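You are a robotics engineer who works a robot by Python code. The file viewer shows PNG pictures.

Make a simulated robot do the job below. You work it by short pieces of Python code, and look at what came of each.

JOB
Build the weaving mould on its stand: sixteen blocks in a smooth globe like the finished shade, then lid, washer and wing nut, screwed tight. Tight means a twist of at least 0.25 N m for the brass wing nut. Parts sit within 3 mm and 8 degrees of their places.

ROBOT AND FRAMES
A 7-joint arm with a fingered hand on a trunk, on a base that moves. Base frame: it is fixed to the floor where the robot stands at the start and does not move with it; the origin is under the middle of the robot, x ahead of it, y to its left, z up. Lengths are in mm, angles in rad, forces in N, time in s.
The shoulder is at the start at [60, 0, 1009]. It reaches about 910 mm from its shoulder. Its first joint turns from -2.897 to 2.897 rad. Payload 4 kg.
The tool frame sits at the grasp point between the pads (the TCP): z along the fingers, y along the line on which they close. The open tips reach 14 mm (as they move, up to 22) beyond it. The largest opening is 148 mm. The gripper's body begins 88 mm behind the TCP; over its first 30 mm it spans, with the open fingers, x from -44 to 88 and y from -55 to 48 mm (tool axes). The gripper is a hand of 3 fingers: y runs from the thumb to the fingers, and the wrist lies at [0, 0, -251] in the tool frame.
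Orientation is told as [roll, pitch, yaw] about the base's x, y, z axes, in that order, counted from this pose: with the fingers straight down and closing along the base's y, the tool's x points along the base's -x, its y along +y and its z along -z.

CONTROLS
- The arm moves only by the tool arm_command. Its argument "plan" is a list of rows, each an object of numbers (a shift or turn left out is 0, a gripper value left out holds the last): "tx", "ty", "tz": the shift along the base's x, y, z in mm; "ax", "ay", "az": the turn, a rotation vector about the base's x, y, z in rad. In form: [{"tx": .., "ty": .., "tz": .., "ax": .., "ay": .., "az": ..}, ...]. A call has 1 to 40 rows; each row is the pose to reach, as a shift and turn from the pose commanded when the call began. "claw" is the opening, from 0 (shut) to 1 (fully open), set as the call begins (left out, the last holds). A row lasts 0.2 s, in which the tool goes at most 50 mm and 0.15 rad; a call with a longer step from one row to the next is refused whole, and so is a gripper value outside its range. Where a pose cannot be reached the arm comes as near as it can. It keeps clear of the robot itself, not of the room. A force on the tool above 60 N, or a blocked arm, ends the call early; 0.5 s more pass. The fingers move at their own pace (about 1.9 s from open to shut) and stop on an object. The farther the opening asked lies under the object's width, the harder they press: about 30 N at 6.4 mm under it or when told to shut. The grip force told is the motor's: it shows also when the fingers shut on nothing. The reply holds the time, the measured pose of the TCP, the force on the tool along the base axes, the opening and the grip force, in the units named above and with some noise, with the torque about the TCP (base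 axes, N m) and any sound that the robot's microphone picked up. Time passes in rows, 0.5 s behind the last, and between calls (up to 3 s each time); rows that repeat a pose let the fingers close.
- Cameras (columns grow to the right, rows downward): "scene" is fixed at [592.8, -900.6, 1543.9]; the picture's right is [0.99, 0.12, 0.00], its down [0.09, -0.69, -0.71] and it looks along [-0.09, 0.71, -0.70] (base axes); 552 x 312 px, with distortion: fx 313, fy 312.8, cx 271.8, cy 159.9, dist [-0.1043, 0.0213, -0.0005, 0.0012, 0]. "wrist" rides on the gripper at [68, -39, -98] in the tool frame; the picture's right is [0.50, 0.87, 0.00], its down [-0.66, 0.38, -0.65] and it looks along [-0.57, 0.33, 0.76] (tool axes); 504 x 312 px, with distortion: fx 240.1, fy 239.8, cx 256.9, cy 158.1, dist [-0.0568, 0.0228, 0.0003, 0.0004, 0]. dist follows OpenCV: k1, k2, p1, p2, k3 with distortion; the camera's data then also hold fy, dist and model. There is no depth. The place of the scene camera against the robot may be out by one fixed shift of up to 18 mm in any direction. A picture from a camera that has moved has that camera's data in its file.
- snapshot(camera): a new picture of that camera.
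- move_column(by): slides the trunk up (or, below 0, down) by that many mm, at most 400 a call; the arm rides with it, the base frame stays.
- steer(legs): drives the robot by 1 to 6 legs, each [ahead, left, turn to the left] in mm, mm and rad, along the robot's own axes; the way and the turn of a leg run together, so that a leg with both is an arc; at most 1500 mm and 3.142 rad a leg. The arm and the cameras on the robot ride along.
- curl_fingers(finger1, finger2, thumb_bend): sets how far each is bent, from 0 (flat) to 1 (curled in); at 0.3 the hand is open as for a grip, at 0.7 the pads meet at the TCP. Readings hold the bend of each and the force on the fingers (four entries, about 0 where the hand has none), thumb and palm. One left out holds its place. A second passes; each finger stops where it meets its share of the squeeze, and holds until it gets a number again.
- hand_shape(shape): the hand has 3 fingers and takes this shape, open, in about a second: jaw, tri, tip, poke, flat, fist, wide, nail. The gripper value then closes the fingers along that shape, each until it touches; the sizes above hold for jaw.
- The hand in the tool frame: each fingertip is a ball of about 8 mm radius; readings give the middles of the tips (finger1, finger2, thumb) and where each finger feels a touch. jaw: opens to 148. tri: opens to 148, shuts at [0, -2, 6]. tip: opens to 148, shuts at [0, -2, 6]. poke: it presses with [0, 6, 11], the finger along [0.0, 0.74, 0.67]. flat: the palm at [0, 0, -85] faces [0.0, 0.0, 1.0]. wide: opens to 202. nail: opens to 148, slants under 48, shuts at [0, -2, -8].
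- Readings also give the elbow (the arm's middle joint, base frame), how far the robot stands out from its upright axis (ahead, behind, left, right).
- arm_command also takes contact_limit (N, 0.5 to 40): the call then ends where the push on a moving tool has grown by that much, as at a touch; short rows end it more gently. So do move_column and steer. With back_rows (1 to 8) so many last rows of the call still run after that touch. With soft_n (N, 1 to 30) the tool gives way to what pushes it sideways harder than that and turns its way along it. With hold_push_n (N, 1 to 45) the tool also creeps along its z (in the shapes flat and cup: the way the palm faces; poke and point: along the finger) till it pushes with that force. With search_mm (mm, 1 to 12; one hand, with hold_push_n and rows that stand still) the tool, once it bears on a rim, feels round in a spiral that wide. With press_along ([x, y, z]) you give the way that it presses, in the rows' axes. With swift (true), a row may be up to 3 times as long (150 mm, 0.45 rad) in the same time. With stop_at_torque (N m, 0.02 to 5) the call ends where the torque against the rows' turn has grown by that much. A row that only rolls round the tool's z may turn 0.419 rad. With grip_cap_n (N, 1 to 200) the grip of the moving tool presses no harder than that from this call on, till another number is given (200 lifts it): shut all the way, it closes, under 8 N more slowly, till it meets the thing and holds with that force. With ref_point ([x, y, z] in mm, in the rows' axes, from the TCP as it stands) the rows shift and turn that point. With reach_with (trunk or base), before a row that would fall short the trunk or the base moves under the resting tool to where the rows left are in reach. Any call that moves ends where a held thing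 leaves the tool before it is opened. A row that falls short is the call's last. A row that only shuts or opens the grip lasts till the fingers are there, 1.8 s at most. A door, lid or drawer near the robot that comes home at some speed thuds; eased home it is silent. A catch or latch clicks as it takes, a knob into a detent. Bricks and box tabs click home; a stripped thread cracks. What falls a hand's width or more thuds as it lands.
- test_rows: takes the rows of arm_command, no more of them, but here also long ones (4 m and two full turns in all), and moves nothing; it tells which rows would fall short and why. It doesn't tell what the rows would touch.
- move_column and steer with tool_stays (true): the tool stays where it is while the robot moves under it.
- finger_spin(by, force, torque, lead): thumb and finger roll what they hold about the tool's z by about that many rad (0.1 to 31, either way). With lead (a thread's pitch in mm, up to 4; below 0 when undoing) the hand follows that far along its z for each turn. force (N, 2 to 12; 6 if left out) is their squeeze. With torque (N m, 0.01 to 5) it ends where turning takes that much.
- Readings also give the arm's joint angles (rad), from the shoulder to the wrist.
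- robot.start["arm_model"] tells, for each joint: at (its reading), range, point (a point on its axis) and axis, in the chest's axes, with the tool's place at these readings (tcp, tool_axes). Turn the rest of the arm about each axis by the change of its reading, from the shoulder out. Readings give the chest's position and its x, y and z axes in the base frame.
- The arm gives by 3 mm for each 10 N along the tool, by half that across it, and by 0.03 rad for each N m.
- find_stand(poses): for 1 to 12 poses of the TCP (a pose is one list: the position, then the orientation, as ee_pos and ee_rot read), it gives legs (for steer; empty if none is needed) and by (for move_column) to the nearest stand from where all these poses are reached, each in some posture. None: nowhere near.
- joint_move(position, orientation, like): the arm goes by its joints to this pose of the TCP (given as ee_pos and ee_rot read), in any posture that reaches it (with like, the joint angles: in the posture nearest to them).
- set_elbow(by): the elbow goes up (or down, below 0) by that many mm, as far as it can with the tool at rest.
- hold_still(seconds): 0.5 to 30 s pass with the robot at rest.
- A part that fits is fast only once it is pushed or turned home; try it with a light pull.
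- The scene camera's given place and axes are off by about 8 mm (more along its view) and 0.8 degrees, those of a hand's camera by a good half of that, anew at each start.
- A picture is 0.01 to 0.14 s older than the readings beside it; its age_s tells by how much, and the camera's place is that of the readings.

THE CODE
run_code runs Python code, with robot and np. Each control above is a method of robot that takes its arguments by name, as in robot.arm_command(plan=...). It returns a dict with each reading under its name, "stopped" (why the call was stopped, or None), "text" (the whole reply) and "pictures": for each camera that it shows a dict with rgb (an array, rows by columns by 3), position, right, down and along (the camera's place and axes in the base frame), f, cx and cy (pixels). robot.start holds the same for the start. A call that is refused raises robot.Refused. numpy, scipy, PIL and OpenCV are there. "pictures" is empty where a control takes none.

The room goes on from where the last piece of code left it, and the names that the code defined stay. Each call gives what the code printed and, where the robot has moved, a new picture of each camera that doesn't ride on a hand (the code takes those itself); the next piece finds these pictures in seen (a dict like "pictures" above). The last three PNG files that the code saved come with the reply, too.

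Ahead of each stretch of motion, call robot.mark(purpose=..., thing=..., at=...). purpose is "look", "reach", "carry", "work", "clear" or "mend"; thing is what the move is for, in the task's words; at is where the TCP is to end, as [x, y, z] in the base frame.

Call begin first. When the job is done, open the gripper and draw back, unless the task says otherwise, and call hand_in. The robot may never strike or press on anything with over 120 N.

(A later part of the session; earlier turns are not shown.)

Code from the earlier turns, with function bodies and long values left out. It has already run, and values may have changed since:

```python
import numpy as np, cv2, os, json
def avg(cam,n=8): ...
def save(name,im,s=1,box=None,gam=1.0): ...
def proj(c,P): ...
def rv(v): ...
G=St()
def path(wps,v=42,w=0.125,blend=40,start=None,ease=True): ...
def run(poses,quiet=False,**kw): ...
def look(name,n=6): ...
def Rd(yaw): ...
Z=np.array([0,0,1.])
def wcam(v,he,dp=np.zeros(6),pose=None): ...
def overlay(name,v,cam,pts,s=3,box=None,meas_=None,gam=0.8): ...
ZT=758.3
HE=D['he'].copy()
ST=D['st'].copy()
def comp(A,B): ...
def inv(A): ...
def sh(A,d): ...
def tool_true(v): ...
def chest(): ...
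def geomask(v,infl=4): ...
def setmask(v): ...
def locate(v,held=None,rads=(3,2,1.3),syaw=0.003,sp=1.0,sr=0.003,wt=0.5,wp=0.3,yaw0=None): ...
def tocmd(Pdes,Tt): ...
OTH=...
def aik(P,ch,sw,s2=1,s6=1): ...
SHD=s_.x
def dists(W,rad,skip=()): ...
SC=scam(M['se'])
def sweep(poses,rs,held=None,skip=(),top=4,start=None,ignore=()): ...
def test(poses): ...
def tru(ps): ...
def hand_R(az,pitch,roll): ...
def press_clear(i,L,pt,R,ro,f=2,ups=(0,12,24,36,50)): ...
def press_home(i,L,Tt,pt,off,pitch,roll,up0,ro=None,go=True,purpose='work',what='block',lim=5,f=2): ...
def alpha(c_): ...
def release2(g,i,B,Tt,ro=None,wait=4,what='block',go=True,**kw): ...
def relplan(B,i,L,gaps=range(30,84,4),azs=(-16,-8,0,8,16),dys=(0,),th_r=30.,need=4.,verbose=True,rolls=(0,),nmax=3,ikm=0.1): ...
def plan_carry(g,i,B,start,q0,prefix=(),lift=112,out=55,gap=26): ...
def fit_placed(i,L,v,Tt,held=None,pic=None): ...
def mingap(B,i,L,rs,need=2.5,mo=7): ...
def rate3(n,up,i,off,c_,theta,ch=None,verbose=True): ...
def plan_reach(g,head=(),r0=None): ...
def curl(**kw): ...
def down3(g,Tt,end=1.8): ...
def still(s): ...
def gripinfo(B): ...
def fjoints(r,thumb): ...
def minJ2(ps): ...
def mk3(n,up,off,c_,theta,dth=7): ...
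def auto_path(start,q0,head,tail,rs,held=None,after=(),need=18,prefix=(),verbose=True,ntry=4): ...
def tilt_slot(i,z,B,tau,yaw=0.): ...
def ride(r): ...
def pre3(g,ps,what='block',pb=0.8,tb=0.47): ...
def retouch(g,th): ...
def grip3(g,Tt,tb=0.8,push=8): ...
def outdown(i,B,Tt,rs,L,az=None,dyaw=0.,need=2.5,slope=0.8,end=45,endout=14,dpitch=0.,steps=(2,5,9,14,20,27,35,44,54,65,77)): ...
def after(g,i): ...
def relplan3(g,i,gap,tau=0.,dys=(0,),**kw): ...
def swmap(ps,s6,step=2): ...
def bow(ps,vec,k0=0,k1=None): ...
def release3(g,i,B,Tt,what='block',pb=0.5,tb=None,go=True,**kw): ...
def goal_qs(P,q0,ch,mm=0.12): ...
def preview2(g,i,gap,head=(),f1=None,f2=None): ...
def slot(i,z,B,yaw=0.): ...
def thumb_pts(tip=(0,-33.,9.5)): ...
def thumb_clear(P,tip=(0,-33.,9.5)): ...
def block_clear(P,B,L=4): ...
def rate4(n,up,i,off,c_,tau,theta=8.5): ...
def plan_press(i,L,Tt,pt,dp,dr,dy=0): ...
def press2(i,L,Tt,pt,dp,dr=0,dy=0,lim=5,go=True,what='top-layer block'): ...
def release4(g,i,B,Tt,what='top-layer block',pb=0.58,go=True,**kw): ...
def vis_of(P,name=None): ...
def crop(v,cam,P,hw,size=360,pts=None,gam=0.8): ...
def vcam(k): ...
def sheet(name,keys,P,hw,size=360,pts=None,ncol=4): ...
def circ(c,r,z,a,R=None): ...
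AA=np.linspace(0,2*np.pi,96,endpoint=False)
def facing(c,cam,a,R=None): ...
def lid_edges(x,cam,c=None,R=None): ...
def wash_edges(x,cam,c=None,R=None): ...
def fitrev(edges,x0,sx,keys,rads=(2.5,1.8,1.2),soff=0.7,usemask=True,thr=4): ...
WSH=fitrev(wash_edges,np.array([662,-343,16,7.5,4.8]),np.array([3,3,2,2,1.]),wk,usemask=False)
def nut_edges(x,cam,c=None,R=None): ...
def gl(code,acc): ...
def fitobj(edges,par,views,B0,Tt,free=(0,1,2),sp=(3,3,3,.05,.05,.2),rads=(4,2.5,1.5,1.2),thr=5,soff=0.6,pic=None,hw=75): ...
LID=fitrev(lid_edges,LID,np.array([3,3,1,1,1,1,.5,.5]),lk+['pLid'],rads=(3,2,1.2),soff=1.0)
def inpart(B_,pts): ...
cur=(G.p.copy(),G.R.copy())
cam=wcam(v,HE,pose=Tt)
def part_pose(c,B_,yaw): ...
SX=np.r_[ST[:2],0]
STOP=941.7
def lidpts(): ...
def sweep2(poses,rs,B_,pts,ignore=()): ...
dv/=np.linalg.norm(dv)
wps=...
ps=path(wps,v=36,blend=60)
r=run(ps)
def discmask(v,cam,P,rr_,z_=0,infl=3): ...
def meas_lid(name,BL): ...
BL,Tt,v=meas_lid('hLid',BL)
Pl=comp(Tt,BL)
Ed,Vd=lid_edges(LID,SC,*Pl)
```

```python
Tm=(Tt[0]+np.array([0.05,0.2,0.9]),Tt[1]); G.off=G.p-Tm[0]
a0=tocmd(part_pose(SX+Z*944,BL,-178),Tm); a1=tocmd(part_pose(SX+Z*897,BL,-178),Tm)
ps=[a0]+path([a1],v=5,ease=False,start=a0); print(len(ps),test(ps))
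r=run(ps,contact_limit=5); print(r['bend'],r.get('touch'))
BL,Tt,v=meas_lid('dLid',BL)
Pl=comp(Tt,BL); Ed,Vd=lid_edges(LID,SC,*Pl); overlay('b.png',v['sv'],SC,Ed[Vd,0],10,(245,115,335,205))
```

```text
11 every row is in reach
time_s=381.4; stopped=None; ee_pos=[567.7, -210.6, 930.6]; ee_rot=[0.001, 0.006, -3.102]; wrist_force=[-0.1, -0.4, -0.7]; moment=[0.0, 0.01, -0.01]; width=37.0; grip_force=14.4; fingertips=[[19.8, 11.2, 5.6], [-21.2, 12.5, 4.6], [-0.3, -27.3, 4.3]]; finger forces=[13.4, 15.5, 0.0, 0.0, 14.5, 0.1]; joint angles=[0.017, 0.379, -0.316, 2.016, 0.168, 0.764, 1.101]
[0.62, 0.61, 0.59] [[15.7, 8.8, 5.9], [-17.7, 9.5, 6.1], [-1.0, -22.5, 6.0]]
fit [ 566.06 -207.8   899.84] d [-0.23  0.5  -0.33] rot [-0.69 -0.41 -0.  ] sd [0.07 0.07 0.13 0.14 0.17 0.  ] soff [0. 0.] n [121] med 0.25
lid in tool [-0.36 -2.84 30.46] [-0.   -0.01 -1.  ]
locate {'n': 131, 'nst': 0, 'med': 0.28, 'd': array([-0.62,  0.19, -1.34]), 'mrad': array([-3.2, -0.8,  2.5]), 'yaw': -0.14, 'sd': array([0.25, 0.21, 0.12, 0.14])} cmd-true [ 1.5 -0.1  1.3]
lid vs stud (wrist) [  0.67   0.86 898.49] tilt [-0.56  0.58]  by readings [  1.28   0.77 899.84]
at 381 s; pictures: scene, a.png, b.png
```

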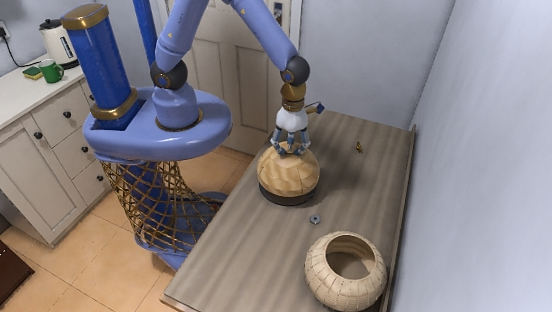

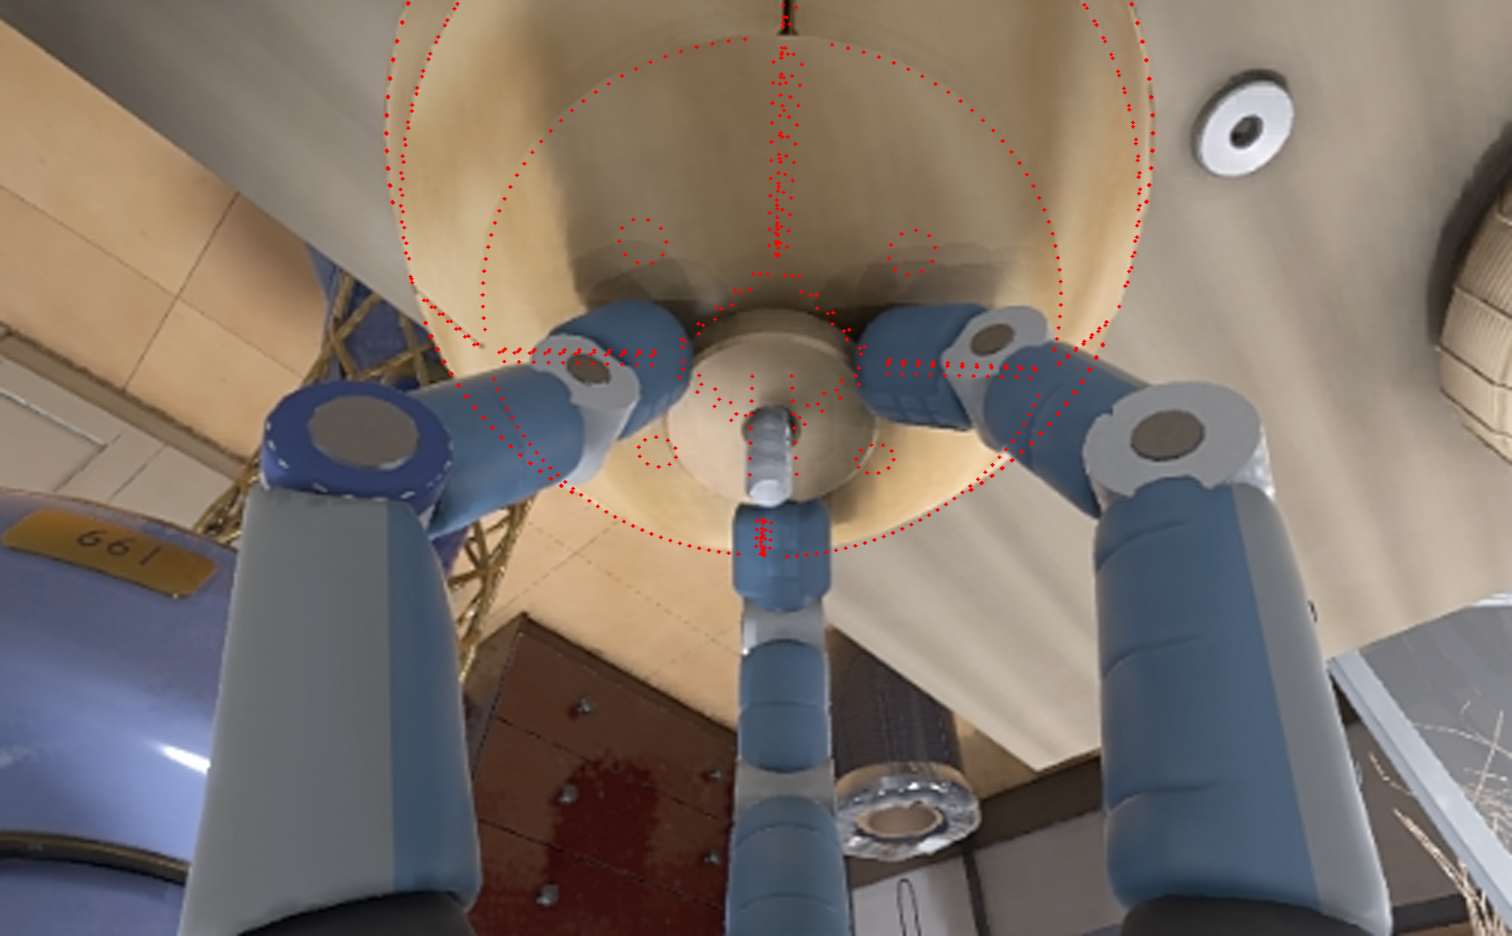

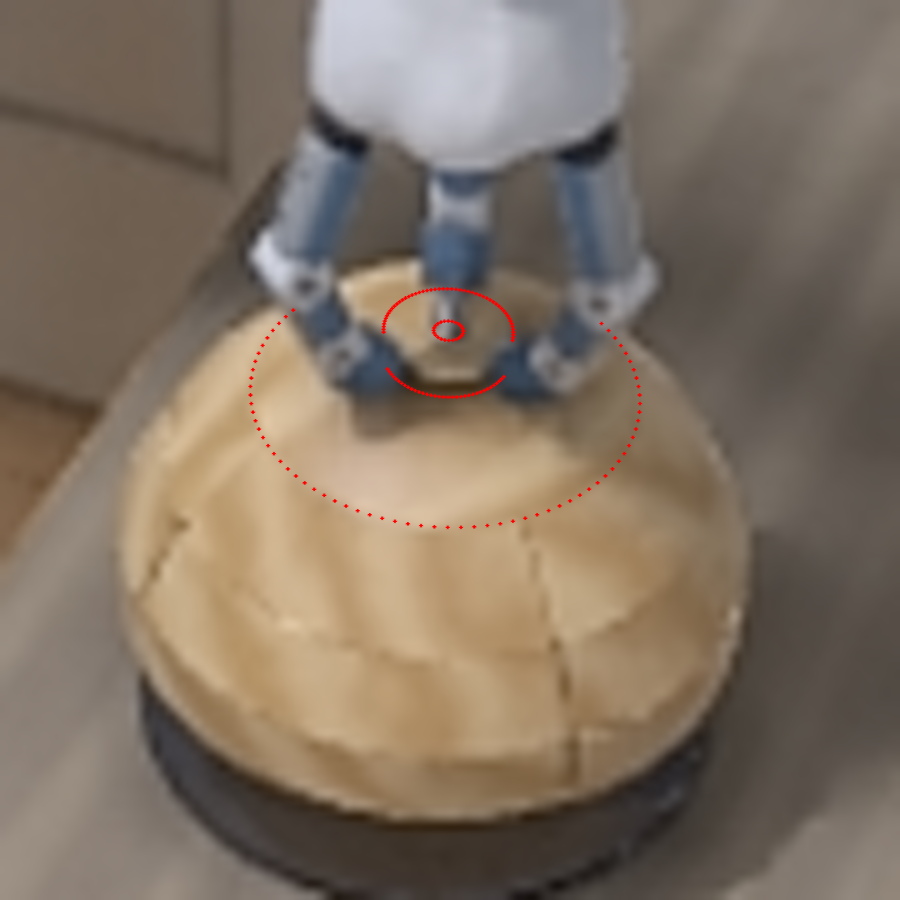

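```python
_ds=dists
LIDZ=899.8; TOPS={'lid':True,'washer':False}
def dists(W,rad,skip=()):
    out=_ds(W,rad,skip); r_=np.hypot(W[:,0]-ST[0],W[:,1]-ST[1]); z_=W[:,2]-LIDZ
    cyl=lambda d,h:np.where((d<0)&(h<0),np.maximum(d,h),np.hypot(np.maximum(d,0),np.maximum(h,0)))
    out['knob']=cyl(r_-19.7,z_-25.4)-rad; out['cone']=np.maximum(cyl(r_-59.7,z_-17),(z_-(17.5+(19.6-r_)*0.33))*0.95)-rad
    if TOPS['washer']: out['washerOn']=cyl(r_-16,z_-33.4)-rad
    return out
G.off=np.array([1.5,0.,0.8]); cur=(G.p.copy(),G.R.copy())
PW=(np.r_[WSH[:2],ZT+14],Rd(-172)); pk=sh(PW,G.off); dv=(PW[0]-SX)*[1,1,0]; dv/=np.linalg.norm(dv)
ps=path([sh(cur,Z*38),(cur[0]+Z*36+dv*75,Rd(-176)),(pk[0]+Z*150-dv*5,Rd(-173)),sh(pk,Z*40)],v=40,blend=50)
print(len(ps),[P[0].round().tolist() for P in ps]); print(sweep(tru(ps)[1:],[32]*3,top=5),sweep([PW],[32]*3,top=5)); print(test(ps+[pk]))
```

```text
10 [[567.0, -210.0, 949.0], [578.0, -225.0, 967.0], [599.0, -254.0, 967.0], [620.0, -283.0, 959.0], [640.0, -310.0, 944.0], [657.0, -333.0, 925.0], [662.0, -340.0, 893.0], [663.0, -342.0, 857.0], [664.0, -343.0, 829.0], [664.0, -343.0, 817.0]]
[(11.2, 'P0L2', 'Th', 8), (11.8, 'P0L3', 'Th', 8), (17.2, 'stud', 'Th', 1), (21.9, 'P0L4', 'Th', 7), (25.4, 'P3L1', 'Th', 8)] [(1.7, 'table', 'F1', 0), (7.0, 'P0L2', 'Th', 0), (8.5, 'P0L1', 'Th', 0), (9.7, 'washer', 'F1', 0), (16.1, 'P0L3', 'Th', 0)]
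every row is in reach
at 381 s; pictures: scene
```

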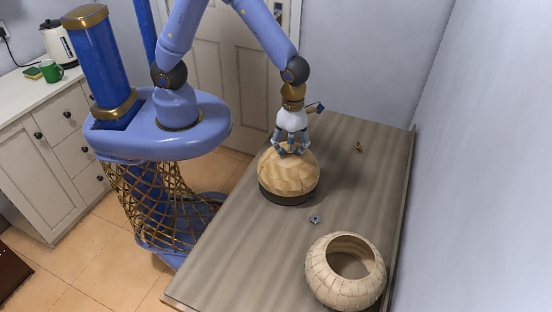

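```python
for yw in range(130,200,10):
    print(yw,sweep([(PW[0]+Z*z_,Rd(yw)) for z_ in (0,40,80,120)],[31]*3,top=3,ignore=('table','washer')))
```

```text
130 [(12.9, 'P0L2', 'F2', 1), (13.4, 'P3L2', 'F2', 1), (14.2, 'P0L1', 'F2', 0)]
140 [(18.0, 'shade', 'F1', 0), (19.8, 'P0L2', 'F2', 1), (21.1, 'P0L1', 'F2', 0)]
150 [(18.3, 'shade', 'F1', 0), (27.8, 'P0L2', 'F2', 1), (29.0, 'P0L1', 'F2', 0)]
160 [(20.8, 'shade', 'F1', 0), (31.4, 'P0L2', 'Th', 0), (32.9, 'P0L1', 'Th', 0)]
170 [(21.9, 'P0L2', 'Th', 0), (23.4, 'P0L1', 'Th', 0), (23.4, 'P0L3', 'Th', 1)]
180 [(13.3, 'P0L2', 'Th', 0), (14.8, 'P0L1', 'Th', 0), (14.8, 'P0L3', 'Th', 1)]
190 [(6.1, 'P0L2', 'Th', 0), (7.6, 'P0L1', 'Th', 0), (7.6, 'P0L3', 'Th', 1)]
at 381 s; pictures: none, as the robot has not moved
```

```python
PW=(np.r_[WSH[:2],ZT+14],Rd(165)); pk=sh(PW,G.off)
ps=path([sh(cur,Z*38),(cur[0]+Z*36+dv*75,Rd(175)),(pk[0]+Z*150-dv*5,Rd(166)),sh(pk,Z*36)],v=40,blend=50)
cl=sweep(tru(ps)[1:],[31]*3,top=4); t_=test([cur]+ps+[pk]); print(cl,t_)
assert cl[0][0]>10 and 'every row' in t_
robot.mark(purpose='clear',thing='lid',at=(cur[0]+Z*38).tolist())
r=run([cur],claw=(2*32-16)/148); print(r['bend'],r.get('touch'))
if max(r['finger forces'])<2:
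    robot.mark(purpose='reach',thing='washer',at=pk[0].tolist())
    r=run(ps); print(r['bend'])
    v=look('pWsh',6); Tt=tool_true(v); cam=wcam(v,HE,pose=Tt)
    PWs=fitobj(wash_edges,WSH,[(v,cam,geomask(v,2))],(np.r_[WSH[:2],ZT],np.eye(3)),Tt,pic='a.png',sp=(3,3,1,.05,.05,.2)); print('cmd-true',G.p-Tt[0])
    SV2=avg('scene',10); save('b.png',SV2['rgb'],8,(245,125,355,235))
```

```text
[(17.6, 'stud', 'Th', 0), (27.6, 'P0L2', 'Th', 8), (28.1, 'P0L3', 'Th', 8), (28.9, 'knob', 'Th', 1)] every row is in reach
time_s=382.6; stopped=None; ee_pos=[567.7, -210.6, 930.9]; ee_rot=[0.0, 0.007, -3.102]; wrist_force=[0.2, -0.4, 0.6]; moment=[-0.03, 0.0, 0.0]; width=47.1; grip_force=0.0; fingertips=[[26.0, 15.2, 6.1], [-27.3, 14.9, 6.2], [0.1, -32.1, 6.8]]; finger forces=[0.1, 0.0, 0.0, 0.0, 0.0, 0.0]; joint angles=[0.017, 0.377, -0.316, 2.016, 0.168, 0.764, 1.101]
[0.58, 0.58, 0.57] None
time_s=385.1; stopped=None; ee_pos=[662.8, -344.3, 812.6]; ee_rot=[0.001, 0.003, 2.886]; wrist_force=[0.0, -0.5, -0.1]; moment=[-0.02, 0.01, -0.02]; width=47.9; grip_force=0.0; fingertips=[[27.4, 15.6, 6.0], [-27.9, 15.9, 8.0], [0.1, -32.1, 6.8]]; finger forces=[0.0, 0.0, 0.0, 0.0, 0.1, 0.1]; joint angles=[0.267, 0.935, -0.316, 1.442, 0.349, 0.819, 1.124]
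[0.57, 0.57, 0.57]
fit [ 662.44 -343.5   762.  ] d [-0.21 -0.34  0.18] rot [-0.  0.  0.] sd [0.29 0.11 0.5  0.   0.   0.  ] soff [0. 0.] n [49] med 0.11
cmd-true [ 2.01  0.63 -0.04]
at 385 s; pictures: scene, a.png, b.png
```

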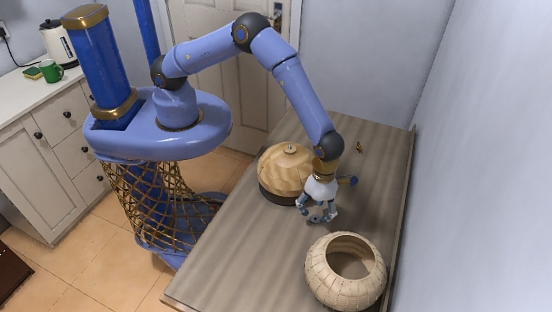

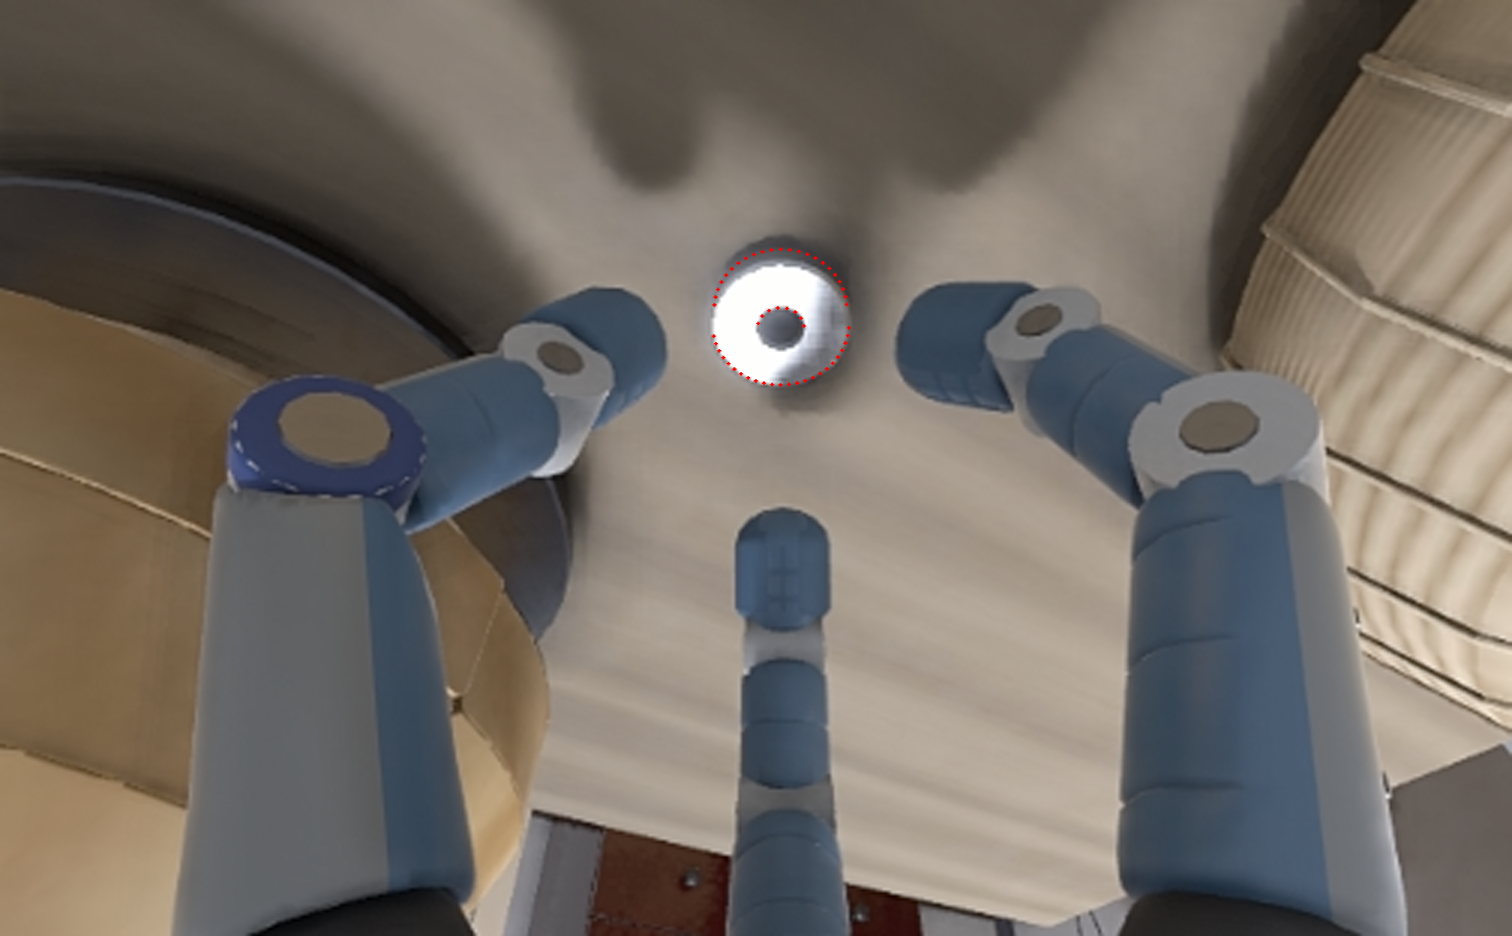

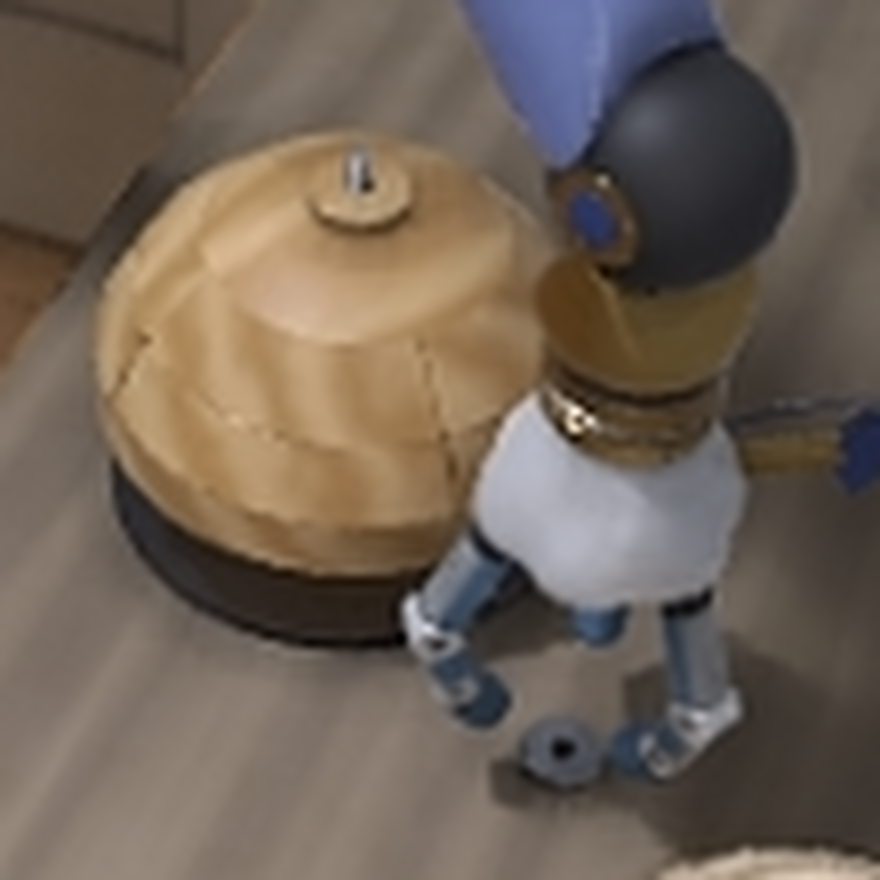

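```python
PG=(PWs[0]+Z*14.5-Rd(165)@[0,-1.5,0],Rd(165)); pk=tocmd(PG,Tt); G.off=G.p-Tt[0]
r=run([sh(pk,Z*d_) for d_ in (22,10,4)])
r=run([sh(pk,Z*d_) for d_ in (1.5,-0.5,-2.5,-4)],contact_limit=3); print(r['bend'],r.get('touch'))
cur=(G.p.copy(),G.R.copy())
v=look('tWsh',4); Tt=tool_true(v); cam=wcam(v,HE,pose=Tt)
P_w=fitobj(wash_edges,WSH,[(v,cam,geomask(v,2))],PWs,Tt,pic='a.png',sp=(3,3,1,.05,.05,.2)); BW=comp(inv(Tt),P_w); print('washer in tool',BW[0].round(2),'tips',inpart(BW,G.r['fingertips']))
```

```text
time_s=386.1; stopped=None; ee_pos=[663.2, -343.7, 779.7]; ee_rot=[0.0, 0.004, 2.877]; wrist_force=[-0.3, -0.3, -0.2]; moment=[-0.01, -0.04, -0.01]; width=47.9; grip_force=0.1; fingertips=[[27.4, 15.6, 6.0], [-27.9, 15.9, 8.0], [0.1, -32.1, 6.8]]; finger forces=[0.0, 0.1, 0.0, 0.0, 0.0, 0.1]; joint angles=[0.279, 1.004, -0.302, 1.422, 0.367, 0.77, 1.122]
time_s=387.2; stopped=stopped in row 3: the force on the tool changed by as much as was asked; the commanded pose now lies on the row's line, as far along as the tool got; ee_pos=[662.8, -344.9, 777.8]; ee_rot=[0.002, 0.004, 2.877]; wrist_force=[0.9, -0.1, 1.0]; moment=[0.01, 0.02, -0.01]; width=48.8; grip_force=0.0; fingertips=[[27.9, 16.5, 5.4], [-28.2, 16.0, 6.6], [0.1, -32.1, 6.8]]; finger forces=[0.4, 0.5, 0.1, 0.0, 0.0, 0.0]; joint angles=[0.281, 1.011, -0.3, 1.419, 0.368, 0.764, 1.121]
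[0.57, 0.57, 0.57] [[27.7, 15.0, 14.3], [-26.7, 15.0, 15.5], None]
fit [ 662.94 -342.8   762.08] d [0.5  0.69 0.09] rot [ 0.  0. -0.] sd [0.31 0.11 0.38 0.   0.   0.  ] soff [0. 0.] n [49] med 0.14
washer in tool [-0.97 -1.23 14.9 ] tips [[33.8, 9.6], [32.2, 8.2], [30.9, 8.0]]
at 387 s; pictures: scene, a.png
```

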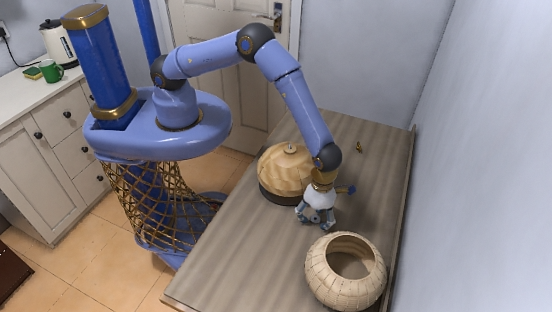

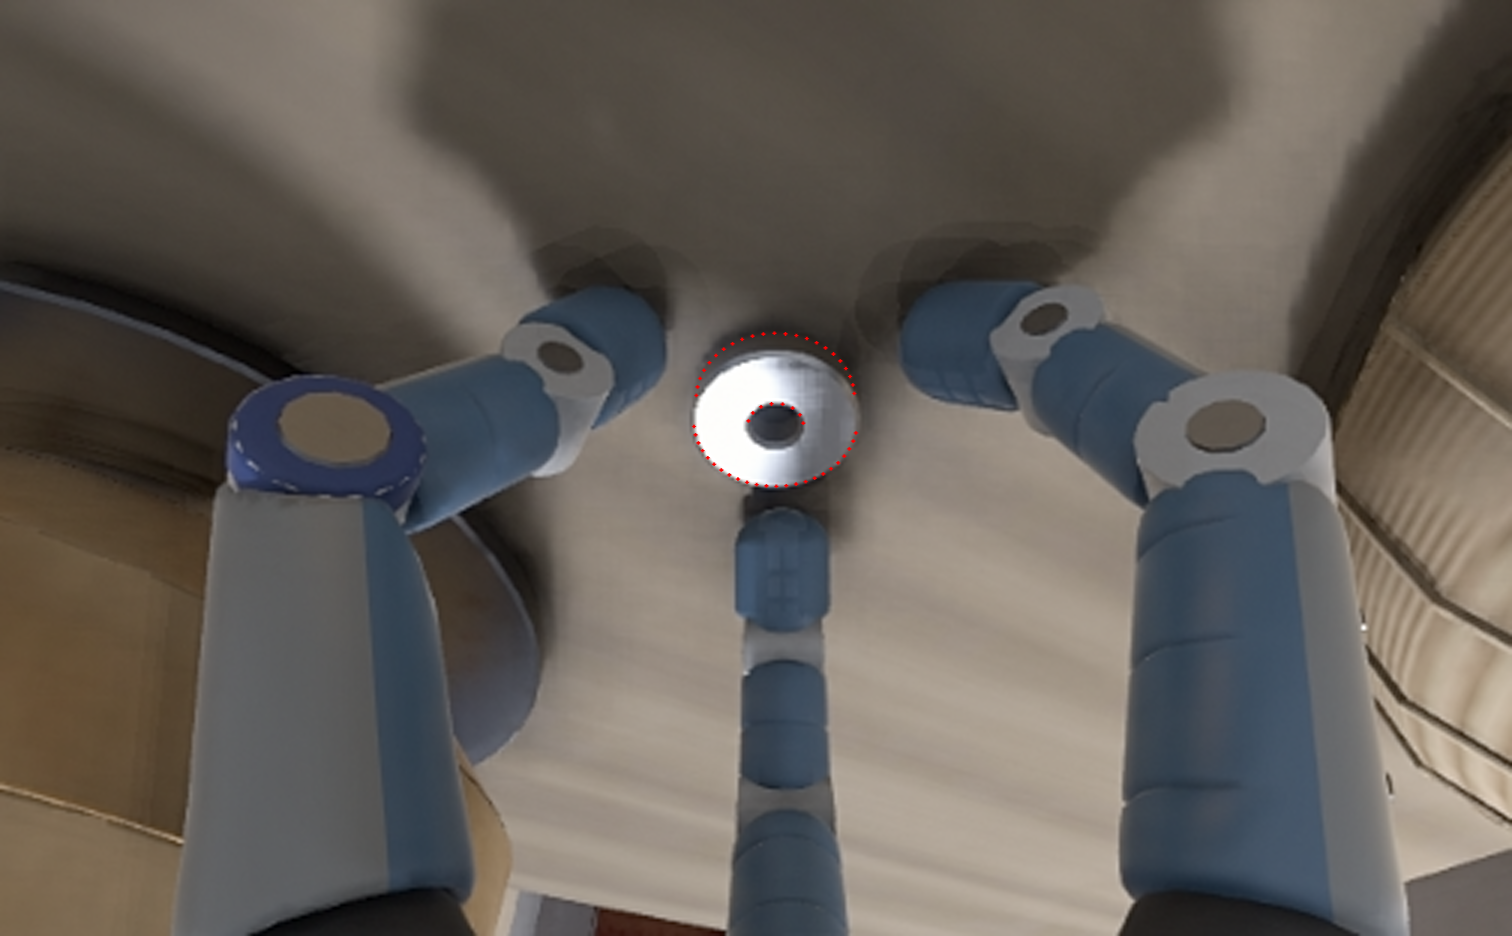

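```python
r=run([cur]*7,claw=0,grip_cap_n=12,hold_push_n=4); print(r['text'])
v=look('gWsh',4); Tt=tool_true(v); cam=wcam(v,HE,pose=Tt)
P_w=fitobj(wash_edges,WSH,[(v,cam,geomask(v,0))],P_w,Tt,pic='a.png',sp=(3,3,1,.05,.05,.2)); BW=comp(inv(Tt),P_w); print('washer in tool',BW[0].round(2),'tips',inpart(BW,G.r['fingertips']),'touch',inpart(BW,[t_ for t_ in G.r['touch'] if t_]))
save('c.png',v['rgb'],7,(170,80,350,210))
```

```text
time_s=390.2; stopped=None; ee_pos=[663.2, -346.0, 780.2]; ee_rot=[0.002, 0.004, 2.877]; wrist_force=[-0.5, 0.4, 3.0]; moment=[0.03, 0.02, 0.02]; width=26.2; grip_force=11.9; fingertips=[[14.8, 6.2, 4.2], [-16.3, 8.8, 4.0], [-0.6, -15.8, 3.9]]; finger forces=[8.0, 9.3, 0.0, 0.0, 9.2, 0.0]; joint angles=[0.281, 1.005, -0.302, 1.419, 0.367, 0.77, 1.121]
time_s: 390.2
ee_pos: [663.2, -346.0, 780.2]
ee_rot: [0.002, 0.004, 2.877]
wrist_force: [-0.5, 0.4, 3.0]
mean force: [-0.63, -0.6, 5.78]
moment: [0.03, 0.02, 0.02]
width: 26.2
grip_force: 11.9
shape: jaw
bend: [0.66, 0.65, 0.64]
finger forces: [8.0, 9.3, 0.0, 0.0, 9.2, 0.0]
fingertips: [[14.8, 6.2, 4.2], [-16.3, 8.8, 4.0], [-0.6, -15.8, 3.9]]
touch: [[12.5, 6.7, 11.6], [-14.3, 6.7, 11.8], [-1.0, -16.3, 12.3]]
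joint angles: [0.281, 1.005, -0.302, 1.419, 0.367, 0.77, 1.121]
elbow: [465.1, -191.6, 1237.5]
joints allow a turn about the tool's z of: [2.269, -5.061]
trunk travel left (down, up): [-523.0, 67.0]
robot x, y, heading: [118.2, -93.7, 0.002]
stands out: [650.0, 350.0, 321.0, 321.0]
chest position: [117.1, -96.7, 1087.1]
chest axes: [[1.0, 0.0012, 0.0001], [-0.0012, 1.0, -0.0001], [-0.0001, 0.0001, 1.0]]
fit [ 662.61 -344.39  762.51] d [-0.33 -1.59  0.43] rot [-0.  0.  0.] sd [0.33 0.15 0.47 0.   0.   0.  ] soff [0. 0.] n [26] med 0.05
washer in tool [-0.83 -1.03 17.8 ] tips [[17.2, 13.7], [18.4, 13.8], [14.8, 13.9]] touch [[15.4, 6.3], [15.5, 6.0], [15.3, 5.5]]
at 390 s; pictures: scene, a.png, c.png
```

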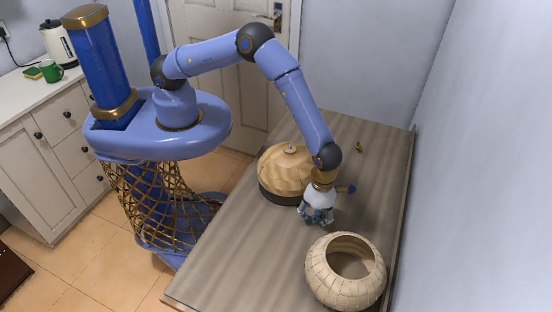

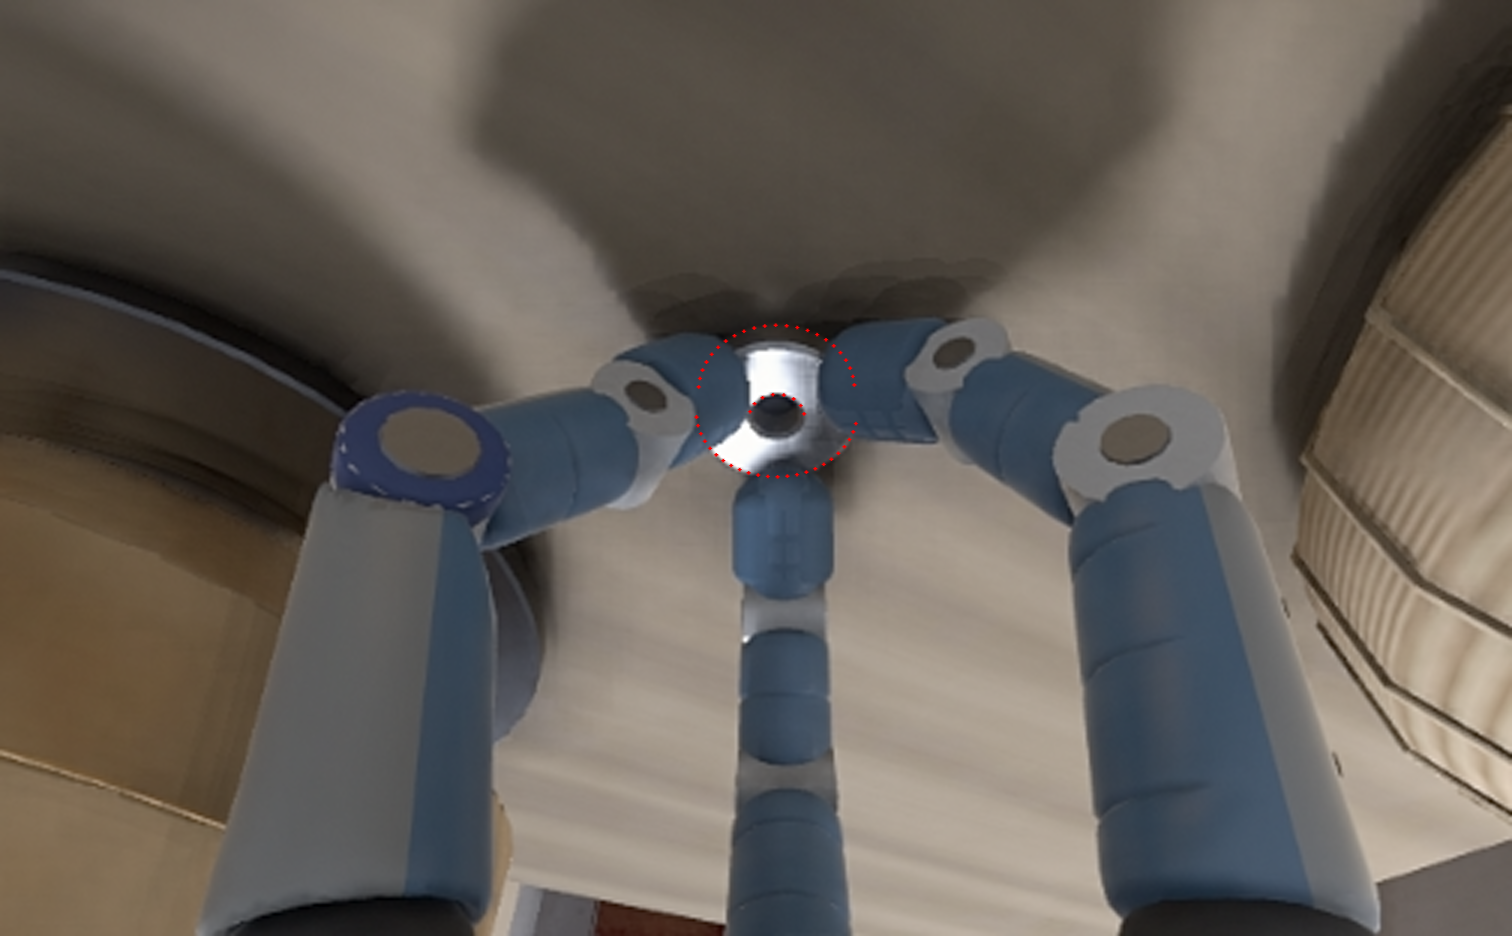

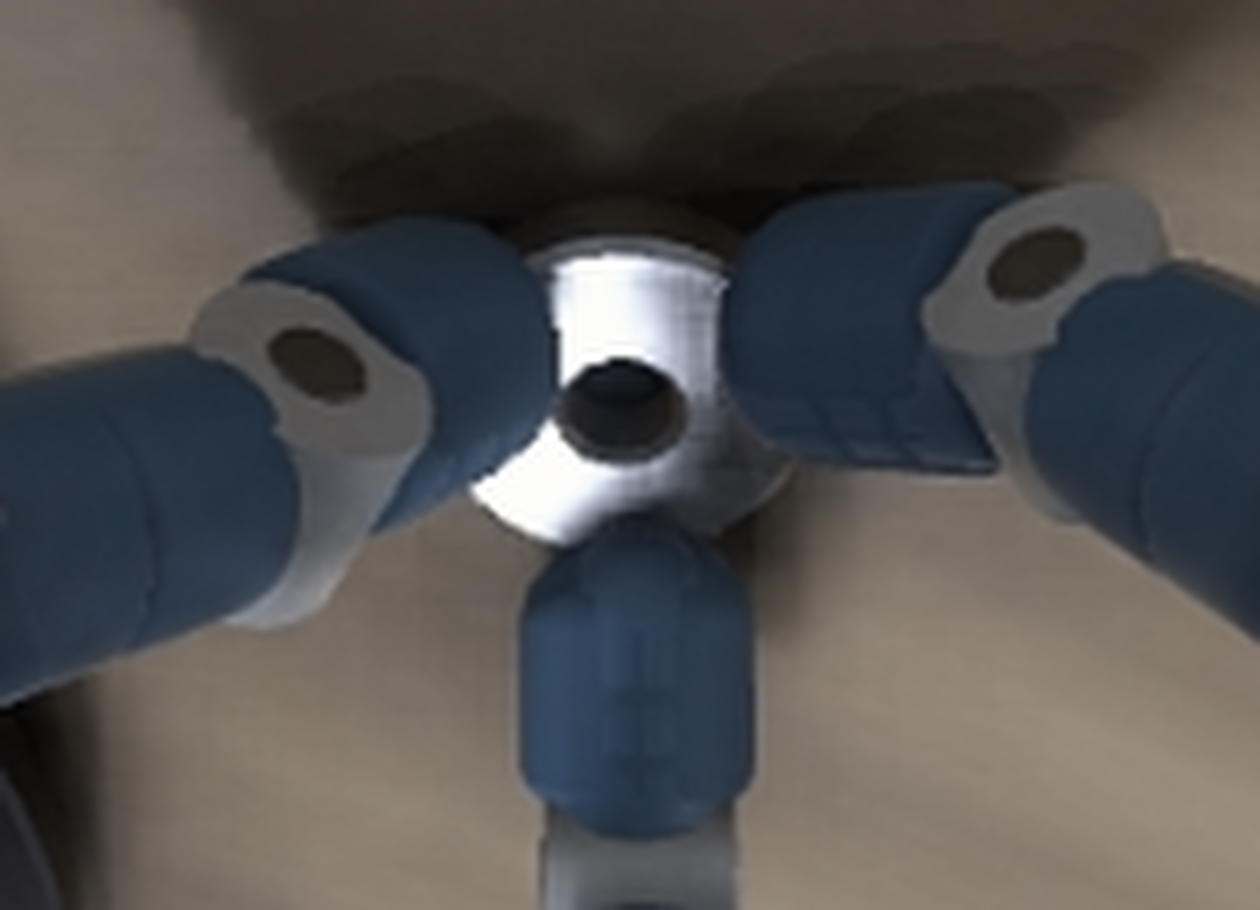

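```python
OTH['washer']=(P_w[0][:2].copy(),16,ZT+8); out=[]
for yw in (165,170,175,180):
  for dz in (20,40):
    for dx,dy in ((0,0),(-10,0),(-10,-8),(0,8),(10,8),(-15,0),(-20,-10)):
        P=(np.r_[P_w[0][:2]+[dx,dy],ZT+15+dz],Rd(yw)); c_=min(sweep([P],[r_]*3,top=1,ignore=('table','washer'))[0] for r_ in (60,82)); out.append((c_[0],yw,dz,dx,dy,c_[1:3]))
for o in sorted(out,reverse=True)[:14]: print(o)
print([o for o in out if o[3]==0 and o[4]==0]); print(SHD)
```

```text
(16.6, 175, 20, 10, 8, ('P0L2', 'Th'))
(16.4, 175, 40, 10, 8, ('P0L2', 'Th'))
(13.9, 170, 20, 0, 8, ('P0L2', 'Th'))
(13.8, 170, 40, 0, 8, ('P0L2', 'Th'))
(13.8, 170, 20, 10, 8, ('shade', 'F1'))
(13.3, 170, 40, 10, 8, ('shade', 'F1'))
(11.4, 175, 20, 0, 0, ('P0L2', 'Th'))
(10.8, 175, 40, 0, 0, ('P0L2', 'Th'))
(10.5, 180, 20, 10, 8, ('P0L2', 'Th'))
(10.3, 165, 20, 0, 8, ('shade', 'F1'))
(9.9, 180, 40, 10, 8, ('P0L2', 'Th'))
(9.7, 165, 40, 0, 8, ('shade', 'F1'))
(9.0, 165, 20, 10, 8, ('shade', 'F1'))
(8.5, 170, 20, -10, 0, ('shade', 'F1'))
[(2.4, 165, 20, 0, 0, ('shade', 'F1')), (1.8, 165, 40, 0, 0, ('shade', 'F1')), (6.8, 170, 20, 0, 0, ('shade', 'F1')), (6.3, 170, 40, 0, 0, ('shade', 'F1')), (11.4, 175, 20, 0, 0, ('P0L2', 'Th')), (10.8, 175, 40, 0, 0, ('P0L2', 'Th')), (5.6, 180, 20, 0, 0, ('P0L2', 'Th')), (4.5, 180, 40, 0, 0, ('P0L2', 'Th'))]
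[ 741.29 -519.37  874.3    60.86]
at 390 s; pictures: none, as the robot has not moved
```

```python
G.p=Tt[0]+G.off+[0,0,-1.]; cur=(G.p.copy(),G.R.copy())
up=(np.r_[P_w[0][:2]+[9,7],ZT+15+22]+G.off,Rd(175))
robot.mark(purpose='mend',thing='washer',at=up[0].tolist())
r=run([cur,sh(cur,Z*8),(up[0]*0.6+cur[0]*0.4+Z*5,Rd(171)),up],claw=(2*31-16)/148); print(r['bend'])
v=look('uWsh',3); Tt=tool_true(v); cam=wcam(v,HE,pose=Tt); G.off=G.p-Tt[0]; print('off',G.off)
P_w=fitobj(wash_edges,WSH,[(v,cam,geomask(v,0))],(np.r_[P_w[0][:2],ZT],np.eye(3)),Tt,sp=(3,3,1,.05,.05,.2),pic='a.png')
c_=min(sweep([Tt],[r_]*3,top=1,ignore=('washer',))[0] for r_ in (60,82)); print(c_)
if c_[0]>12:
    r=robot.hand_shape(shape='nail'); G.r=r; print(r['text'])
    v=look('nWsh',3); save('b.png',v['rgb'],3)
```

```text
time_s=392.0; stopped=None; ee_pos=[670.7, -338.2, 796.2]; ee_rot=[0.005, -0.002, 3.054]; wrist_force=[0.0, 0.3, -0.5]; moment=[0.02, 0.0, -0.01]; width=45.2; grip_force=0.1; fingertips=[[27.5, 16.3, 5.7], [-26.5, 15.8, 5.5], [0.0, -30.9, 6.1]]; finger forces=[0.0, 0.0, 0.0, 0.0, 0.1, 0.0]; joint angles=[0.278, 0.974, -0.278, 1.408, 0.312, 0.803, 1.004]
[0.57, 0.58, 0.58]
off [3.21 0.64 2.19]
fit [ 662.48 -343.68  761.3 ] d [-0.13  0.7  -0.51] rot [ 0. -0. -0.] sd [0.29 0.17 0.43 0.   0.   0.  ] soff [0. 0.] n [49] med 0.1
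(15.0, 'P0L2', 'Th', 0)
time_s: 392.9
ee_pos: [670.8, -338.1, 796.1]
ee_rot: [0.003, -0.001, 3.053]
wrist_force: [0.4, -0.3, 0.5]
moment: [0.02, 0.05, -0.01]
width: 147.4
grip_force: 0.1
shape: nail
bend: [0.31, 0.3, 0.31]
finger forces: [0.0, 0.0, 0.1, 0.0, 0.0, 0.0]
fingertips: [[69.4, 39.3, 5.5], [-69.9, 41.0, 7.0], [0.4, -82.3, 7.0]]
joint angles: [0.278, 0.974, -0.276, 1.408, 0.312, 0.805, 1.005]
elbow: [463.6, -190.6, 1245.6]
trunk travel left (down, up): [-523.0, 67.0]
robot x, y, heading: [118.2, -93.7, 0.002]
stands out: [651.0, 350.0, 321.0, 321.0]
chest position: [117.3, -96.8, 1087.2]
chest axes: [[1.0, 0.0011, -0.0001], [-0.0011, 1.0, 0.0], [0.0001, 0.0, 1.0]]
at 393 s; pictures: scene, a.png, b.png
```

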